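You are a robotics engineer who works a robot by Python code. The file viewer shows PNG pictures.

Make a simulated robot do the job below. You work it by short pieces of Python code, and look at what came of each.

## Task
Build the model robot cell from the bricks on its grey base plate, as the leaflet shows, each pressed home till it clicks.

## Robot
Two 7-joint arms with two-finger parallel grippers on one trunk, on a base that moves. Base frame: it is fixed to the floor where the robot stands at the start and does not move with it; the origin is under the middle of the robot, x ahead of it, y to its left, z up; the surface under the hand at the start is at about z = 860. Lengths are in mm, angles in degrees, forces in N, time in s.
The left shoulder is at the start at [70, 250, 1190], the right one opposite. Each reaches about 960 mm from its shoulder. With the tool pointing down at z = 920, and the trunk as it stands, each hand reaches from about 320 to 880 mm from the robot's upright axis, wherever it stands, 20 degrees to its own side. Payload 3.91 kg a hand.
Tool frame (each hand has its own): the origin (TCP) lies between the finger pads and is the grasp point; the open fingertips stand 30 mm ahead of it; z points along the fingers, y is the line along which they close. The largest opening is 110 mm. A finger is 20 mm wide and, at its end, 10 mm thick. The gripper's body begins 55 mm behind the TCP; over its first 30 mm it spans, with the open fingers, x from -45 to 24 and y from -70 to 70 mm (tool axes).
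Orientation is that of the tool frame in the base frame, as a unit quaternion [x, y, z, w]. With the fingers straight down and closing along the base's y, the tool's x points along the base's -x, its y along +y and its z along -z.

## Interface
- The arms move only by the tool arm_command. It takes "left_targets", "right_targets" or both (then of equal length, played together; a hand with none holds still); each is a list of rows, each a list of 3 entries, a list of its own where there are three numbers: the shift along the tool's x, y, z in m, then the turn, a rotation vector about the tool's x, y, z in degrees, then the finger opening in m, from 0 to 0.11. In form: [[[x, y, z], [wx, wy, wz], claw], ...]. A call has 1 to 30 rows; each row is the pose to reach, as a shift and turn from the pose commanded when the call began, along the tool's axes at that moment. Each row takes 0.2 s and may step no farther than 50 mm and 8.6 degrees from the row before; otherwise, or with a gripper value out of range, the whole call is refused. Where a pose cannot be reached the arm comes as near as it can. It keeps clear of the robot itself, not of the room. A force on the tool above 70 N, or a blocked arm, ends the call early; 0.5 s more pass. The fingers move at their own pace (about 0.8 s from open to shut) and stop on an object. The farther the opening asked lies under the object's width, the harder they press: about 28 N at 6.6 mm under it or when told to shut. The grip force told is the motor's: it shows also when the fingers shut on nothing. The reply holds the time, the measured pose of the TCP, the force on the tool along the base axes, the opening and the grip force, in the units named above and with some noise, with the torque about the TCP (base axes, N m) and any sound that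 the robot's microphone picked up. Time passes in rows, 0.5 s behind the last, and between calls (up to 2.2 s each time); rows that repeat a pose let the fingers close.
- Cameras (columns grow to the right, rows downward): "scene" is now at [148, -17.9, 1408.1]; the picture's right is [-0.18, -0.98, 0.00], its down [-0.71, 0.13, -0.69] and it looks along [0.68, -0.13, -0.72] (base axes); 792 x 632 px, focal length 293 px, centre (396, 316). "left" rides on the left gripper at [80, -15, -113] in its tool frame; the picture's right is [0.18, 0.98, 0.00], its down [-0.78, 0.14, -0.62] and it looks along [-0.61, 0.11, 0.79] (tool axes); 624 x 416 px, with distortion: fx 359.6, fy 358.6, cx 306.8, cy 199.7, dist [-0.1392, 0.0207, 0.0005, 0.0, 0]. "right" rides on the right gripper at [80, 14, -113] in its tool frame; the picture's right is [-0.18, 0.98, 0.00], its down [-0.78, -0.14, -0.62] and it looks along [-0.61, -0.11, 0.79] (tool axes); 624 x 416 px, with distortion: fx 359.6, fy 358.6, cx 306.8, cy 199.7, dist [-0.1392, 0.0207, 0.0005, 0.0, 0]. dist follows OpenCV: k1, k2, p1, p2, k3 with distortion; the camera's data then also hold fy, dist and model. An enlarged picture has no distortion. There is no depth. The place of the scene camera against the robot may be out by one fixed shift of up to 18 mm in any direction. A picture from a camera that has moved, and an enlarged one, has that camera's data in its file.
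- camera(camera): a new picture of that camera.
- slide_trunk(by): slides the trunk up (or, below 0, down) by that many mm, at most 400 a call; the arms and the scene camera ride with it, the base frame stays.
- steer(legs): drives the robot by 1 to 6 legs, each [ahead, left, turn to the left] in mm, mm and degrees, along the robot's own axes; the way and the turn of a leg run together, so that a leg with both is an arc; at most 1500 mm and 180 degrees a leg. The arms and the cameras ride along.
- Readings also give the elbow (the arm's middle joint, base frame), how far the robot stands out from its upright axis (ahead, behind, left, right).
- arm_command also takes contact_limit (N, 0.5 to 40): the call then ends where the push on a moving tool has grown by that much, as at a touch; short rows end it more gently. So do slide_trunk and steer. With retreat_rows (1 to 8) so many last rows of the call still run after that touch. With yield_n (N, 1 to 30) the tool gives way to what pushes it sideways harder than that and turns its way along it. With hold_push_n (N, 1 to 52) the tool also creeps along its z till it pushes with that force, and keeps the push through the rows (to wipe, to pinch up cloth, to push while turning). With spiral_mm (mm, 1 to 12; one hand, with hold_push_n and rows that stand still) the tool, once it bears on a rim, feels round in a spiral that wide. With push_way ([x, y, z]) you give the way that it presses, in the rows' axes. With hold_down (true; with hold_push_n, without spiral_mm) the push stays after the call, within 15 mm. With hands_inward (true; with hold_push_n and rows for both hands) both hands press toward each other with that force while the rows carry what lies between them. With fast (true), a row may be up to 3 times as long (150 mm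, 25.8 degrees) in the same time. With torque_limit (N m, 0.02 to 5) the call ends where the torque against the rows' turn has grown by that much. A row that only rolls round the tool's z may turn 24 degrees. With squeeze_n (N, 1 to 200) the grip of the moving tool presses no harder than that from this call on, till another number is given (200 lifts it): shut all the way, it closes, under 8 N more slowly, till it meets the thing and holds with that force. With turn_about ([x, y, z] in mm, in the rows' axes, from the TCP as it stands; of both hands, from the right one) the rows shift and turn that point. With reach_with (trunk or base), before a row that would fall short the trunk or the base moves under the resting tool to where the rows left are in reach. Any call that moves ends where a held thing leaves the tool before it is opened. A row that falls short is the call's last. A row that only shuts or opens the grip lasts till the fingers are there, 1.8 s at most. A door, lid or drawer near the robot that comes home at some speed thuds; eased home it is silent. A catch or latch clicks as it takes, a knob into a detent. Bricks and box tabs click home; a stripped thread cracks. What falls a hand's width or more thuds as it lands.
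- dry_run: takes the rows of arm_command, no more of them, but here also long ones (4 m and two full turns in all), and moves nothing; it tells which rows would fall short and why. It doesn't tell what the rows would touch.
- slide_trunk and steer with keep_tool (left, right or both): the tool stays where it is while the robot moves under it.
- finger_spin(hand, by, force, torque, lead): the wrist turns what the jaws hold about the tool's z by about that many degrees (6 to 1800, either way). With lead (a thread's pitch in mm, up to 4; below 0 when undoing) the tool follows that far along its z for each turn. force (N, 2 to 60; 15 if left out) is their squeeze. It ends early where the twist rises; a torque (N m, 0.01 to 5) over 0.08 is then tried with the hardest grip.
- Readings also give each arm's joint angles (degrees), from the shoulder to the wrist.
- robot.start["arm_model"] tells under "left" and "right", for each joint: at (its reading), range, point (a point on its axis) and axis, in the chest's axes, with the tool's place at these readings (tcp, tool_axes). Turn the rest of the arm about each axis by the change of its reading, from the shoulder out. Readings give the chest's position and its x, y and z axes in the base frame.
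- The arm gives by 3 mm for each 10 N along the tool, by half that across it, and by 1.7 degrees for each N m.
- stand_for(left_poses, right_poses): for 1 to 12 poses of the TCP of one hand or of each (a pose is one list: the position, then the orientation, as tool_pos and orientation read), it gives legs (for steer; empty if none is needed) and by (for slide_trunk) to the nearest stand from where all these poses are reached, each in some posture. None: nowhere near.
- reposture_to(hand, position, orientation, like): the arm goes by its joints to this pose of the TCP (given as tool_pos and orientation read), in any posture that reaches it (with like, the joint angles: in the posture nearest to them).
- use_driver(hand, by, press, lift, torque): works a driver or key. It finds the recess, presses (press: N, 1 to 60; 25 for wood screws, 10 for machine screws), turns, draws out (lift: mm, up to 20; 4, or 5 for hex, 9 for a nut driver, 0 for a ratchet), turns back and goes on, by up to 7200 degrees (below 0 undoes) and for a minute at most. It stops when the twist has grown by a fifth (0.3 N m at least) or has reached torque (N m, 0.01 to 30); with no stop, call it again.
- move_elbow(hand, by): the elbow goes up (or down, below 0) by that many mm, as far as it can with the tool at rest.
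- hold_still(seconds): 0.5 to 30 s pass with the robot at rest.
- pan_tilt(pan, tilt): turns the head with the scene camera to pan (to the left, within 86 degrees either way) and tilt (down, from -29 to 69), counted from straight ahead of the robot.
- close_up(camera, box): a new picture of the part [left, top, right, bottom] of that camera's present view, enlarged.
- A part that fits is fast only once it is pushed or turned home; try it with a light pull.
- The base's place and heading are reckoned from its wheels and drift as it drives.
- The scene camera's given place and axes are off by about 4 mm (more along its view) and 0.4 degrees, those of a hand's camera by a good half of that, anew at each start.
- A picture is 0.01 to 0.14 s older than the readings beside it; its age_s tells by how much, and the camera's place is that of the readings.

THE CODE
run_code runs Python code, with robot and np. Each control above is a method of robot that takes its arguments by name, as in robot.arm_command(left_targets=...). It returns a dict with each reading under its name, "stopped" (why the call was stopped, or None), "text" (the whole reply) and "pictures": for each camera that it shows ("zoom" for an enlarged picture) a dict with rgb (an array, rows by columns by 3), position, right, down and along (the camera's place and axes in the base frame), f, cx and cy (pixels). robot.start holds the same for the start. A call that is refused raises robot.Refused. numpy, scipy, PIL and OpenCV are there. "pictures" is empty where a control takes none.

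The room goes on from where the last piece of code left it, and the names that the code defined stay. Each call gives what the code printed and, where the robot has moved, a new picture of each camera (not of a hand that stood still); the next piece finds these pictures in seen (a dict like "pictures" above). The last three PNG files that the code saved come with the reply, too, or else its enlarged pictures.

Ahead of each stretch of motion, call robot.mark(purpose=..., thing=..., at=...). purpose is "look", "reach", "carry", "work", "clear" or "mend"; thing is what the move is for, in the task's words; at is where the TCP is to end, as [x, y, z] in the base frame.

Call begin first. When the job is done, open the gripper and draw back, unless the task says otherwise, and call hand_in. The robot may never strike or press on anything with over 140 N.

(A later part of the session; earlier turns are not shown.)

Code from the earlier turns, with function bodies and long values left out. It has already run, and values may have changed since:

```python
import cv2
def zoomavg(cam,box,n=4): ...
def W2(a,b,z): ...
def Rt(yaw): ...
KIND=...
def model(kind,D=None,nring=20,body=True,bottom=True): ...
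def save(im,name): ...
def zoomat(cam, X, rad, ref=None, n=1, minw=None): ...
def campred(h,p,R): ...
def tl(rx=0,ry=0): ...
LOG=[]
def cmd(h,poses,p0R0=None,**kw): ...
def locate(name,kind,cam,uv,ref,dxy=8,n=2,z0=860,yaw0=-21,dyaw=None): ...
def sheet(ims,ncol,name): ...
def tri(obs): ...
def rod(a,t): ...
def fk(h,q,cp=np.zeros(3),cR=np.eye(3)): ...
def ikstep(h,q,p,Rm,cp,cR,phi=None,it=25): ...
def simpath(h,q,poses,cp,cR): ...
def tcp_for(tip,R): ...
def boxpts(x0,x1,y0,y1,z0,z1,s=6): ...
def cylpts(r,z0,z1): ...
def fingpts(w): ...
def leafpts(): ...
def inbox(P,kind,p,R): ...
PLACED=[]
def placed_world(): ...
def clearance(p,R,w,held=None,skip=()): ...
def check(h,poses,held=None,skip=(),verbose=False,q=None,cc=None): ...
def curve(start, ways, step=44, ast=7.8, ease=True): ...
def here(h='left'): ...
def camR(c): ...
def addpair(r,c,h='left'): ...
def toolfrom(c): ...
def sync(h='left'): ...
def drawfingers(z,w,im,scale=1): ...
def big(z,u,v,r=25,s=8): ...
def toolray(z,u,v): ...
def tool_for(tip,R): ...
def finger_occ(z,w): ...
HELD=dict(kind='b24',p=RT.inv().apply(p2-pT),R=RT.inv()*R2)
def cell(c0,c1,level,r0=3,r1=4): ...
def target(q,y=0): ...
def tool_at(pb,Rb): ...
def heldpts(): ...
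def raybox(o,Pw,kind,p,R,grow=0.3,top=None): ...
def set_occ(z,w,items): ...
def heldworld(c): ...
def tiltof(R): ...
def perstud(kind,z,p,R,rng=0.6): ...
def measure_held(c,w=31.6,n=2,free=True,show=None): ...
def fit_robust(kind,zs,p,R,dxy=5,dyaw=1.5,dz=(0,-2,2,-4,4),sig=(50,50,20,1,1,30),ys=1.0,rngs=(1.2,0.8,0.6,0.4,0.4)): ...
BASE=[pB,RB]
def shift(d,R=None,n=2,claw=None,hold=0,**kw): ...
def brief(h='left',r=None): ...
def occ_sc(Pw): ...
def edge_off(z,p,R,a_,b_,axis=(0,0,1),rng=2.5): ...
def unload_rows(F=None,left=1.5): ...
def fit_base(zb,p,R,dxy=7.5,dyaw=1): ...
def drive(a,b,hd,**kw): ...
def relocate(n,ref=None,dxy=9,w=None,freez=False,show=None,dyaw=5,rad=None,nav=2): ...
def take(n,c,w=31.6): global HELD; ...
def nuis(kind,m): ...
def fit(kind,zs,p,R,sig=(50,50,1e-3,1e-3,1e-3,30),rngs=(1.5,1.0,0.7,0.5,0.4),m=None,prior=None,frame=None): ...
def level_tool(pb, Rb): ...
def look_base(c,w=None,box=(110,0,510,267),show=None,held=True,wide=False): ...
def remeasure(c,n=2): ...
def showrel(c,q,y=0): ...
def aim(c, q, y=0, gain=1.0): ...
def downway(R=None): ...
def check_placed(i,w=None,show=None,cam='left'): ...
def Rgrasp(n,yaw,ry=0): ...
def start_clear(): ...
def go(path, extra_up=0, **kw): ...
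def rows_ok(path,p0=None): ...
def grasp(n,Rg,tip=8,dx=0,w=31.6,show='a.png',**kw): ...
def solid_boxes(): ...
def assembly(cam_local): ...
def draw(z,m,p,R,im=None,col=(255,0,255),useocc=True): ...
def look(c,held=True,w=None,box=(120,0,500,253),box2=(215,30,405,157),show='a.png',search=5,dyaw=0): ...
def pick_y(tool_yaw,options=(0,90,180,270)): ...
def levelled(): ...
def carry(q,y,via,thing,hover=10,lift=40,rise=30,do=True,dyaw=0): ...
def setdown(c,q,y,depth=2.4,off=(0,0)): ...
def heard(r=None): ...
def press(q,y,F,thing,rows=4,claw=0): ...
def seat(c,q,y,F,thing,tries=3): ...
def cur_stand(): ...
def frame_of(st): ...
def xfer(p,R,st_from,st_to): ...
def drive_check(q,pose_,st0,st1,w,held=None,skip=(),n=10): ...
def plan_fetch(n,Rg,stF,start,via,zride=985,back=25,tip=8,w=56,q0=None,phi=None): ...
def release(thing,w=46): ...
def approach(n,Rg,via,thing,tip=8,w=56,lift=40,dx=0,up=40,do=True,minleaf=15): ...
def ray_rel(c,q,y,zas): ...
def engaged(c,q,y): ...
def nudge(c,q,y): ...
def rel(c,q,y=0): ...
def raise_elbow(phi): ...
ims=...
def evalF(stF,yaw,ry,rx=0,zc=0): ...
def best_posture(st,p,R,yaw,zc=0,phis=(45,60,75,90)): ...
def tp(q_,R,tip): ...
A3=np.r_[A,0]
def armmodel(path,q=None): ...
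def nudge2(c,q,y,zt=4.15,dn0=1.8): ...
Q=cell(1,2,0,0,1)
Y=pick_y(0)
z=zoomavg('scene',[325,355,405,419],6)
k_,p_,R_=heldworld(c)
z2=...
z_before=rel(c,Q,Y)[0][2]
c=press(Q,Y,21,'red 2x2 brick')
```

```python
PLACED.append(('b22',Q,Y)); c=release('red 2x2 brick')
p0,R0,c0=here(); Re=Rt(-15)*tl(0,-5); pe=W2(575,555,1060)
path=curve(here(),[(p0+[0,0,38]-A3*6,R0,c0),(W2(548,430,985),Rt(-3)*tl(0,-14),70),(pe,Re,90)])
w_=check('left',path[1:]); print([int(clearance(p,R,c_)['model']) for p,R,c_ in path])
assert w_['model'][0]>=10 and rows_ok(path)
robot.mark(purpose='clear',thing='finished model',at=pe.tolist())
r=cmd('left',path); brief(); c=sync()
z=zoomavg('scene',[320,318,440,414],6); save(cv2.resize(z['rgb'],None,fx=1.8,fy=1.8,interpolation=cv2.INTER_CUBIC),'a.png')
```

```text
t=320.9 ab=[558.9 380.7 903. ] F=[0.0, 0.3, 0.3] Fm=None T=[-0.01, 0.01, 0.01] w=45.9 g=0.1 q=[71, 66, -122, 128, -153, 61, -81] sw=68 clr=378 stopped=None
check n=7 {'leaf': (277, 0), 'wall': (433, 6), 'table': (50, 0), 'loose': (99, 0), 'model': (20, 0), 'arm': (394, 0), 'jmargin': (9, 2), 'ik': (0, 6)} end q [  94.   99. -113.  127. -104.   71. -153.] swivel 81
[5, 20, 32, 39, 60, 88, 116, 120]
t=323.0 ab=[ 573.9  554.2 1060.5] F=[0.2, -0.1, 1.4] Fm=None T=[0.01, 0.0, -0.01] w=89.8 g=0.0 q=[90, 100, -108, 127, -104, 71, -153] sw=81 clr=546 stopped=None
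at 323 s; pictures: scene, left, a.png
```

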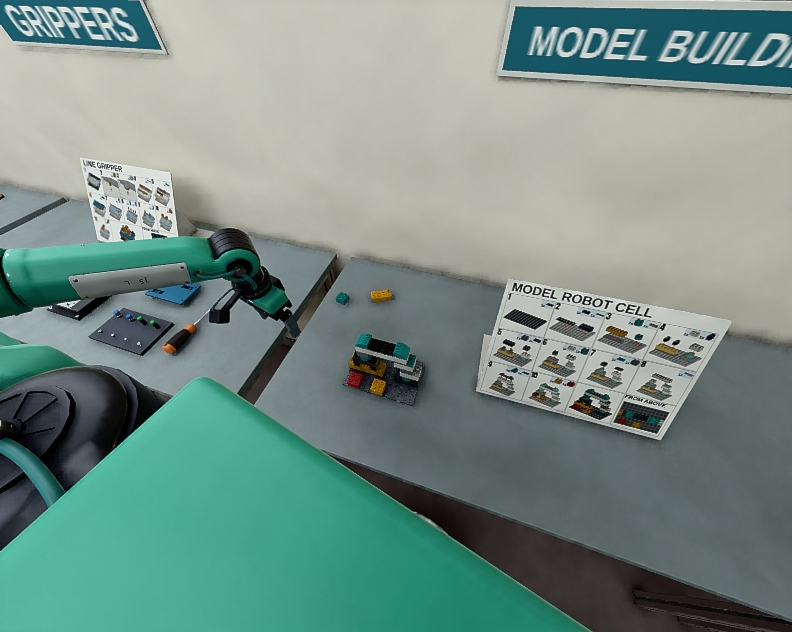

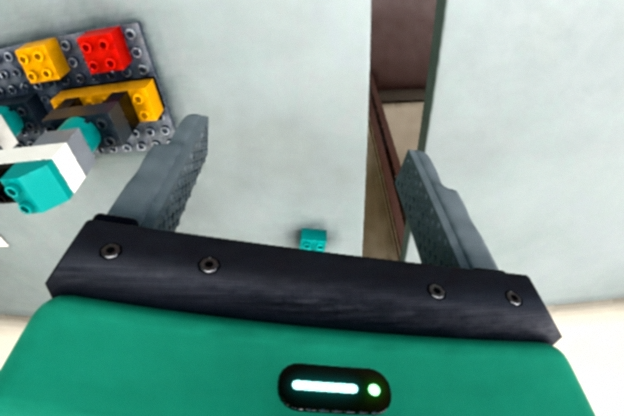

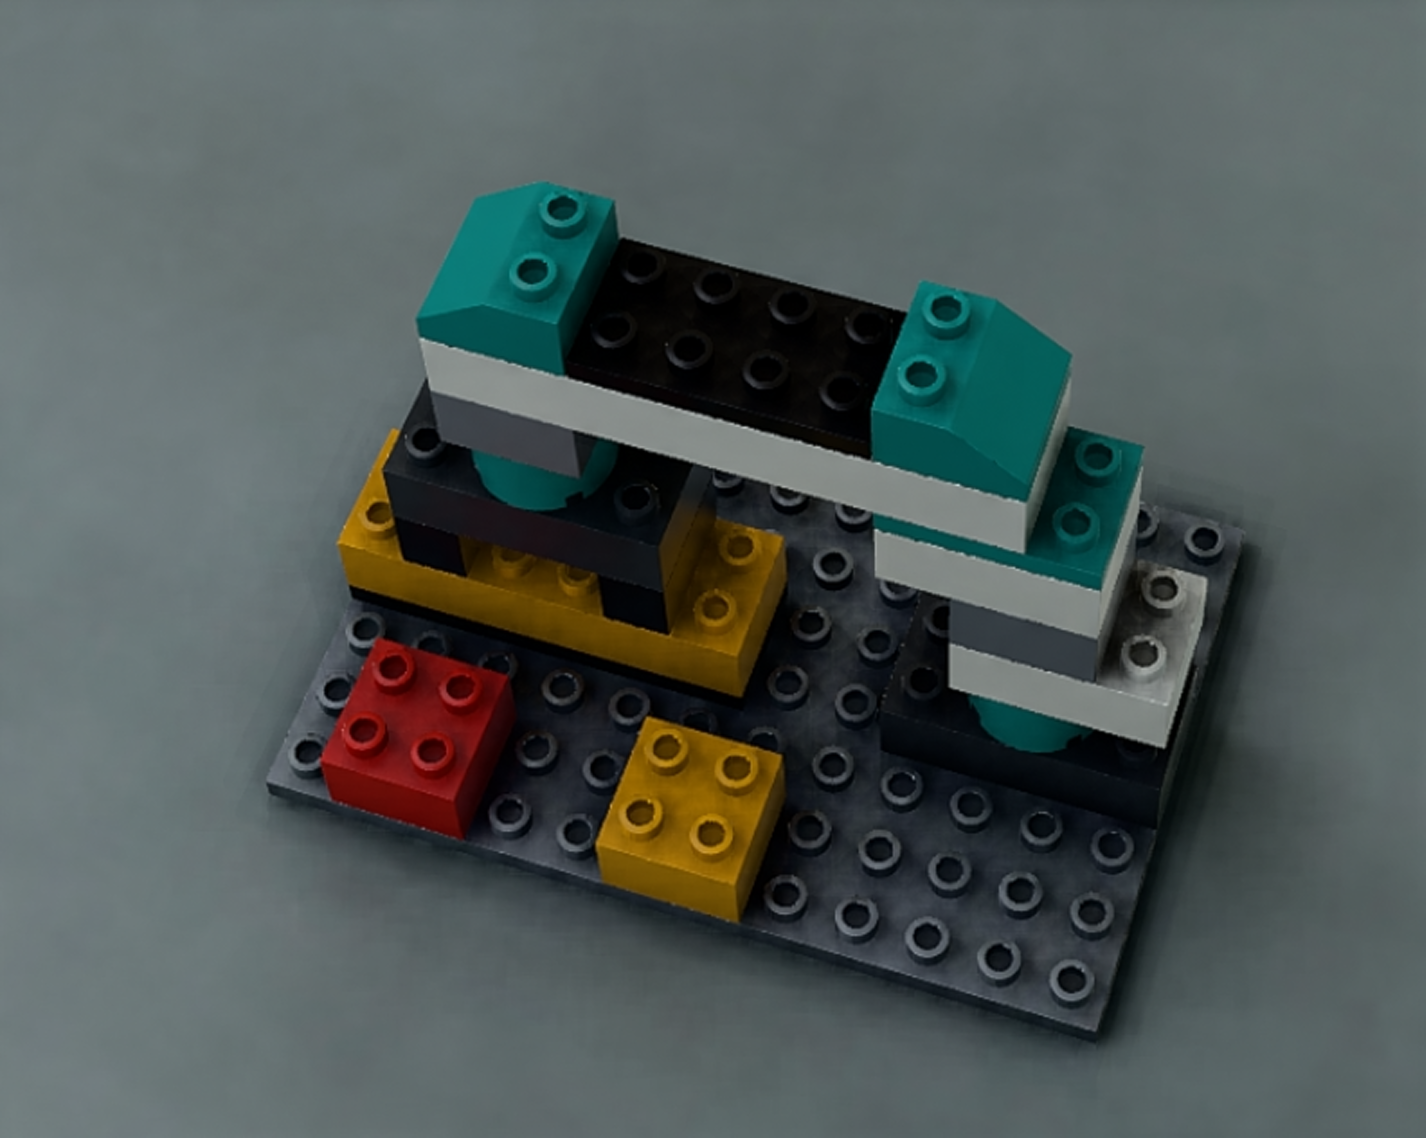

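```python
ims=[globals()[v]['rgb'] for v in ['P2','P3','P4','P5','P6','P7','P8','P11']]
ims=[cv2.resize(i,(528,421),interpolation=cv2.INTER_AREA) for i in ims]+[cv2.resize(z['rgb'],(528,421),interpolation=cv2.INTER_AREA)]
save(np.vstack([np.hstack(ims[i:i+3]) for i in (0,3,6)]),'a.png')
zl_=zoomavg('left',[0,10,312,218],3); save(cv2.resize(zl_['rgb'][::-1,::-1][:,220:],None,fx=2.6,fy=2.6,interpolation=cv2.INTER_CUBIC),'b.png')
for k,q_,y in PLACED:
    nx=KIND[k][0]; cc=5.5-q_[0]/16; print(k,'cols',cc-(nx-1)/2,cc+(nx-1)/2,'row mid',3.5-q_[1]/16,'level',round(q_[2]-6.4,1),y)
print(len(PLACED), sum('click' in l[2]['text'] for l in LOG))
```

```text
Traceback (most recent call last):
  File "code157", line 1, in <module>
    ims=[globals()[v]['rgb'] for v in ['P2','P3','P4','P5','P6','P7','P8','P11']]
         ~~~~~~~~~~~~^^^^^^^
TypeError: 'function' object is not subscriptable
at 323 s; pictures: none, as the robot has not moved
```

```python
za_=zoomavg('scene',[480,290,620,402],3); zb_=zoomavg('scene',[590,310,730,422],3)
save(np.hstack([cv2.resize(i['rgb'],None,fx=1.25,fy=1.25,interpolation=cv2.INTER_CUBIC) for i in (za_,zb_)]),'c.png')
ims=[globals()[v]['rgb'] for v in ['P2','P3','P4','P5','P6','P7','P8','P11'] if isinstance(globals()[v],dict)]
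ims=[cv2.resize(i,(528,421),interpolation=cv2.INTER_AREA) for i in ims]+[cv2.resize(z['rgb'],(528,421),interpolation=cv2.INTER_AREA)]
ims+= [np.zeros_like(ims[0])]*(9-len(ims))
save(np.vstack([np.hstack(ims[i:i+3]) for i in (0,3,6)]),'a.png')
zl_=zoomavg('left',[0,10,312,218],3); save(cv2.resize(np.ascontiguousarray(zl_['rgb'][::-1,::-1][:,220:]),None,fx=2.6,fy=2.6,interpolation=cv2.INTER_CUBIC),'b.png')
for k,q_,y in PLACED:
    nx=KIND[k][0]; cc=5.5-q_[0]/16; print(k,'cols',cc-(nx-1)/2,cc+(nx-1)/2,'row mid',3.5-q_[1]/16,'level',round(q_[2]-6.4,1),y)
print(len(PLACED), sum('click' in l[2]['text'] for l in LOG))
```

```text
b24 cols 8.0 11.0 row mid 3.5 level 0.0 0
p26 cols 0.0 5.0 row mid 3.5 level 0.0 0
round cols 9.0 10.0 row mid 3.5 level 19.2 0
b26 cols 0.0 5.0 row mid 3.5 level 6.4 0
b23 cols 9.0 11.0 row mid 3.5 level 38.4 0
b12 cols 1.0 1.0 row mid 3.5 level 25.6 0
b12 cols 4.0 4.0 row mid 3.5 level 25.6 180
b24 cols 1.0 4.0 row mid 3.5 level 44.8 0
b22 cols 9.0 10.0 row mid 3.5 level 57.6 270
b23 cols 8.0 10.0 row mid 3.5 level 76.8 180
round cols 2.0 3.0 row mid 3.5 level 64.0 270
b22 cols 2.0 3.0 row mid 3.5 level 83.2 270
p23 cols 8.0 10.0 row mid 3.5 level 96.0 180
b28 cols 2.0 9.0 row mid 3.5 level 102.4 0
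p24 cols 4.0 7.0 row mid 3.5 level 121.6 0
slope cols 8.0 9.0 row mid 3.5 level 121.6 180
slope cols 2.0 3.0 row mid 3.5 level 121.6 0
b22 cols 5.0 6.0 row mid 0.5 level 0.0 90
b22 cols 1.0 2.0 row mid 0.5 level 0.0 270
19 19
at 323 s; pictures: c.png, a.png, b.png
```

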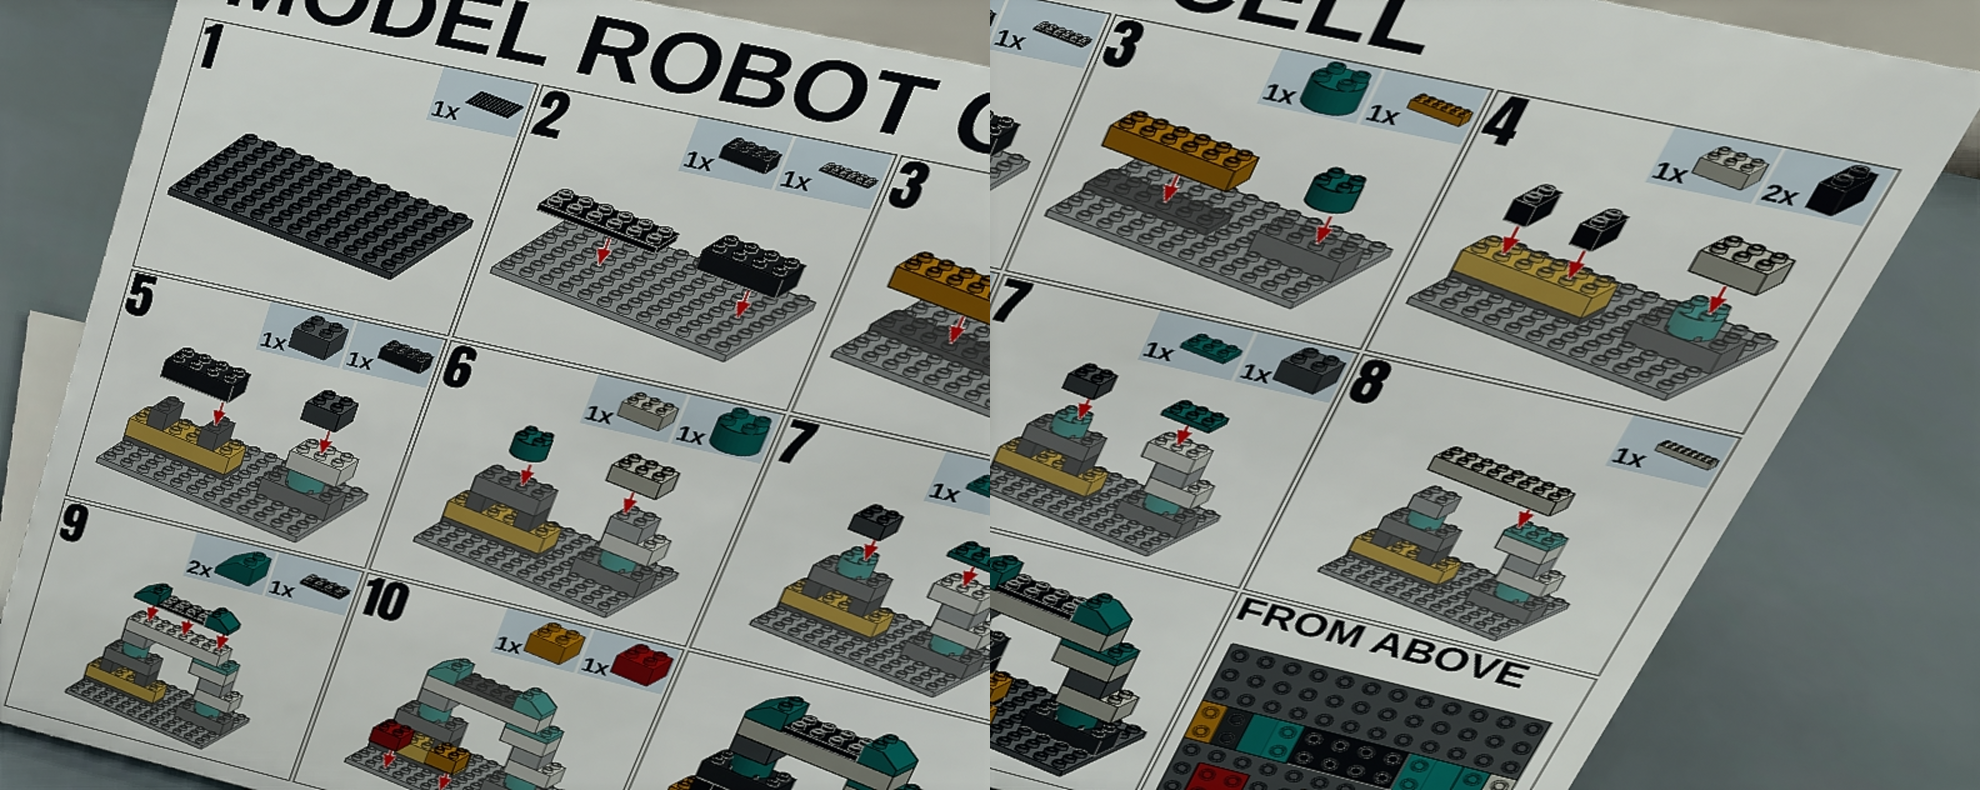

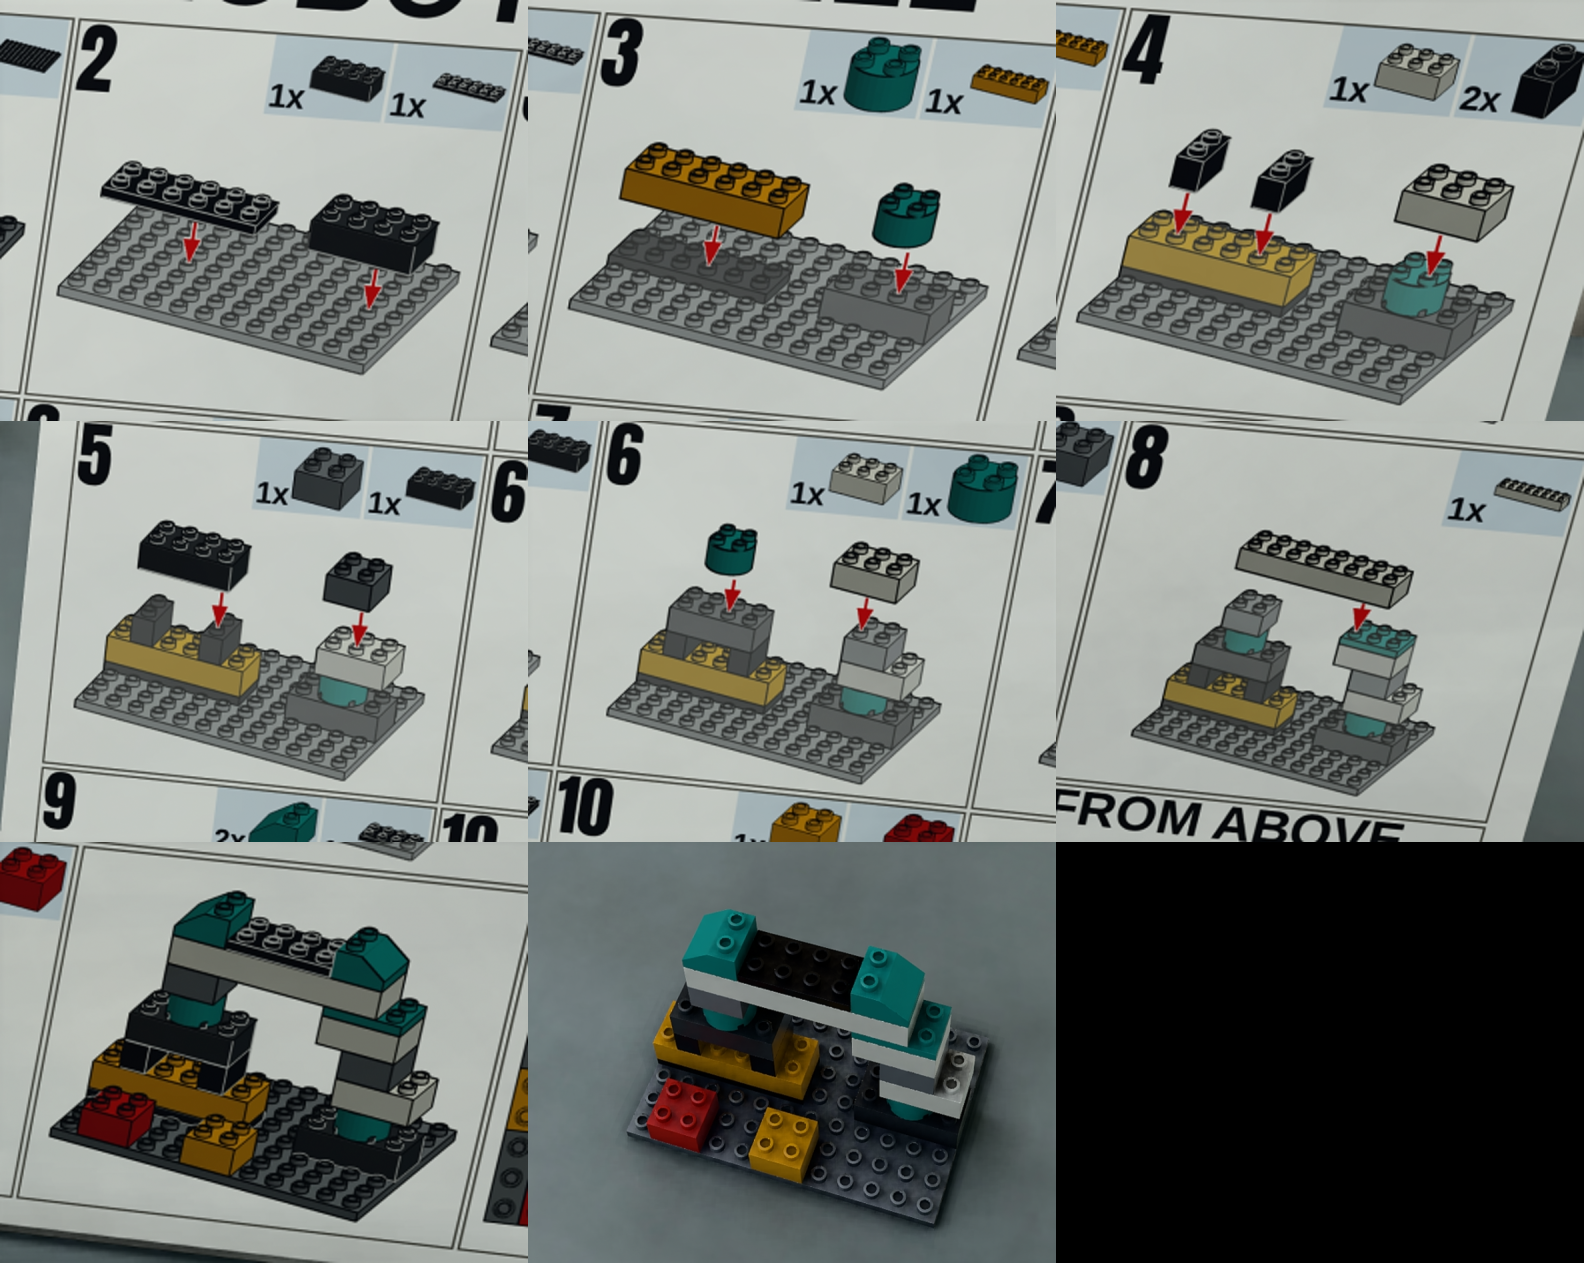

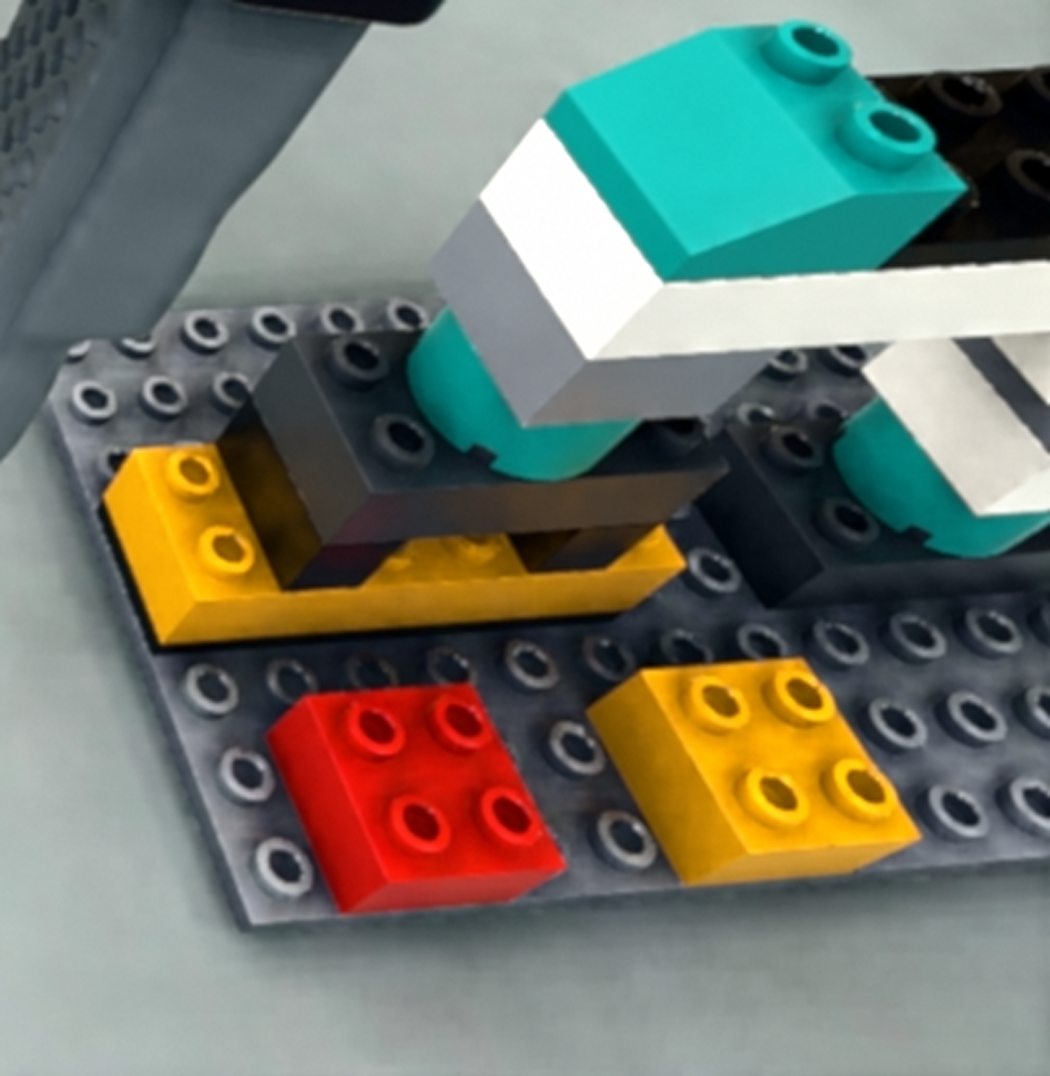

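Request:
hand_in()

```text
Handed in.
```

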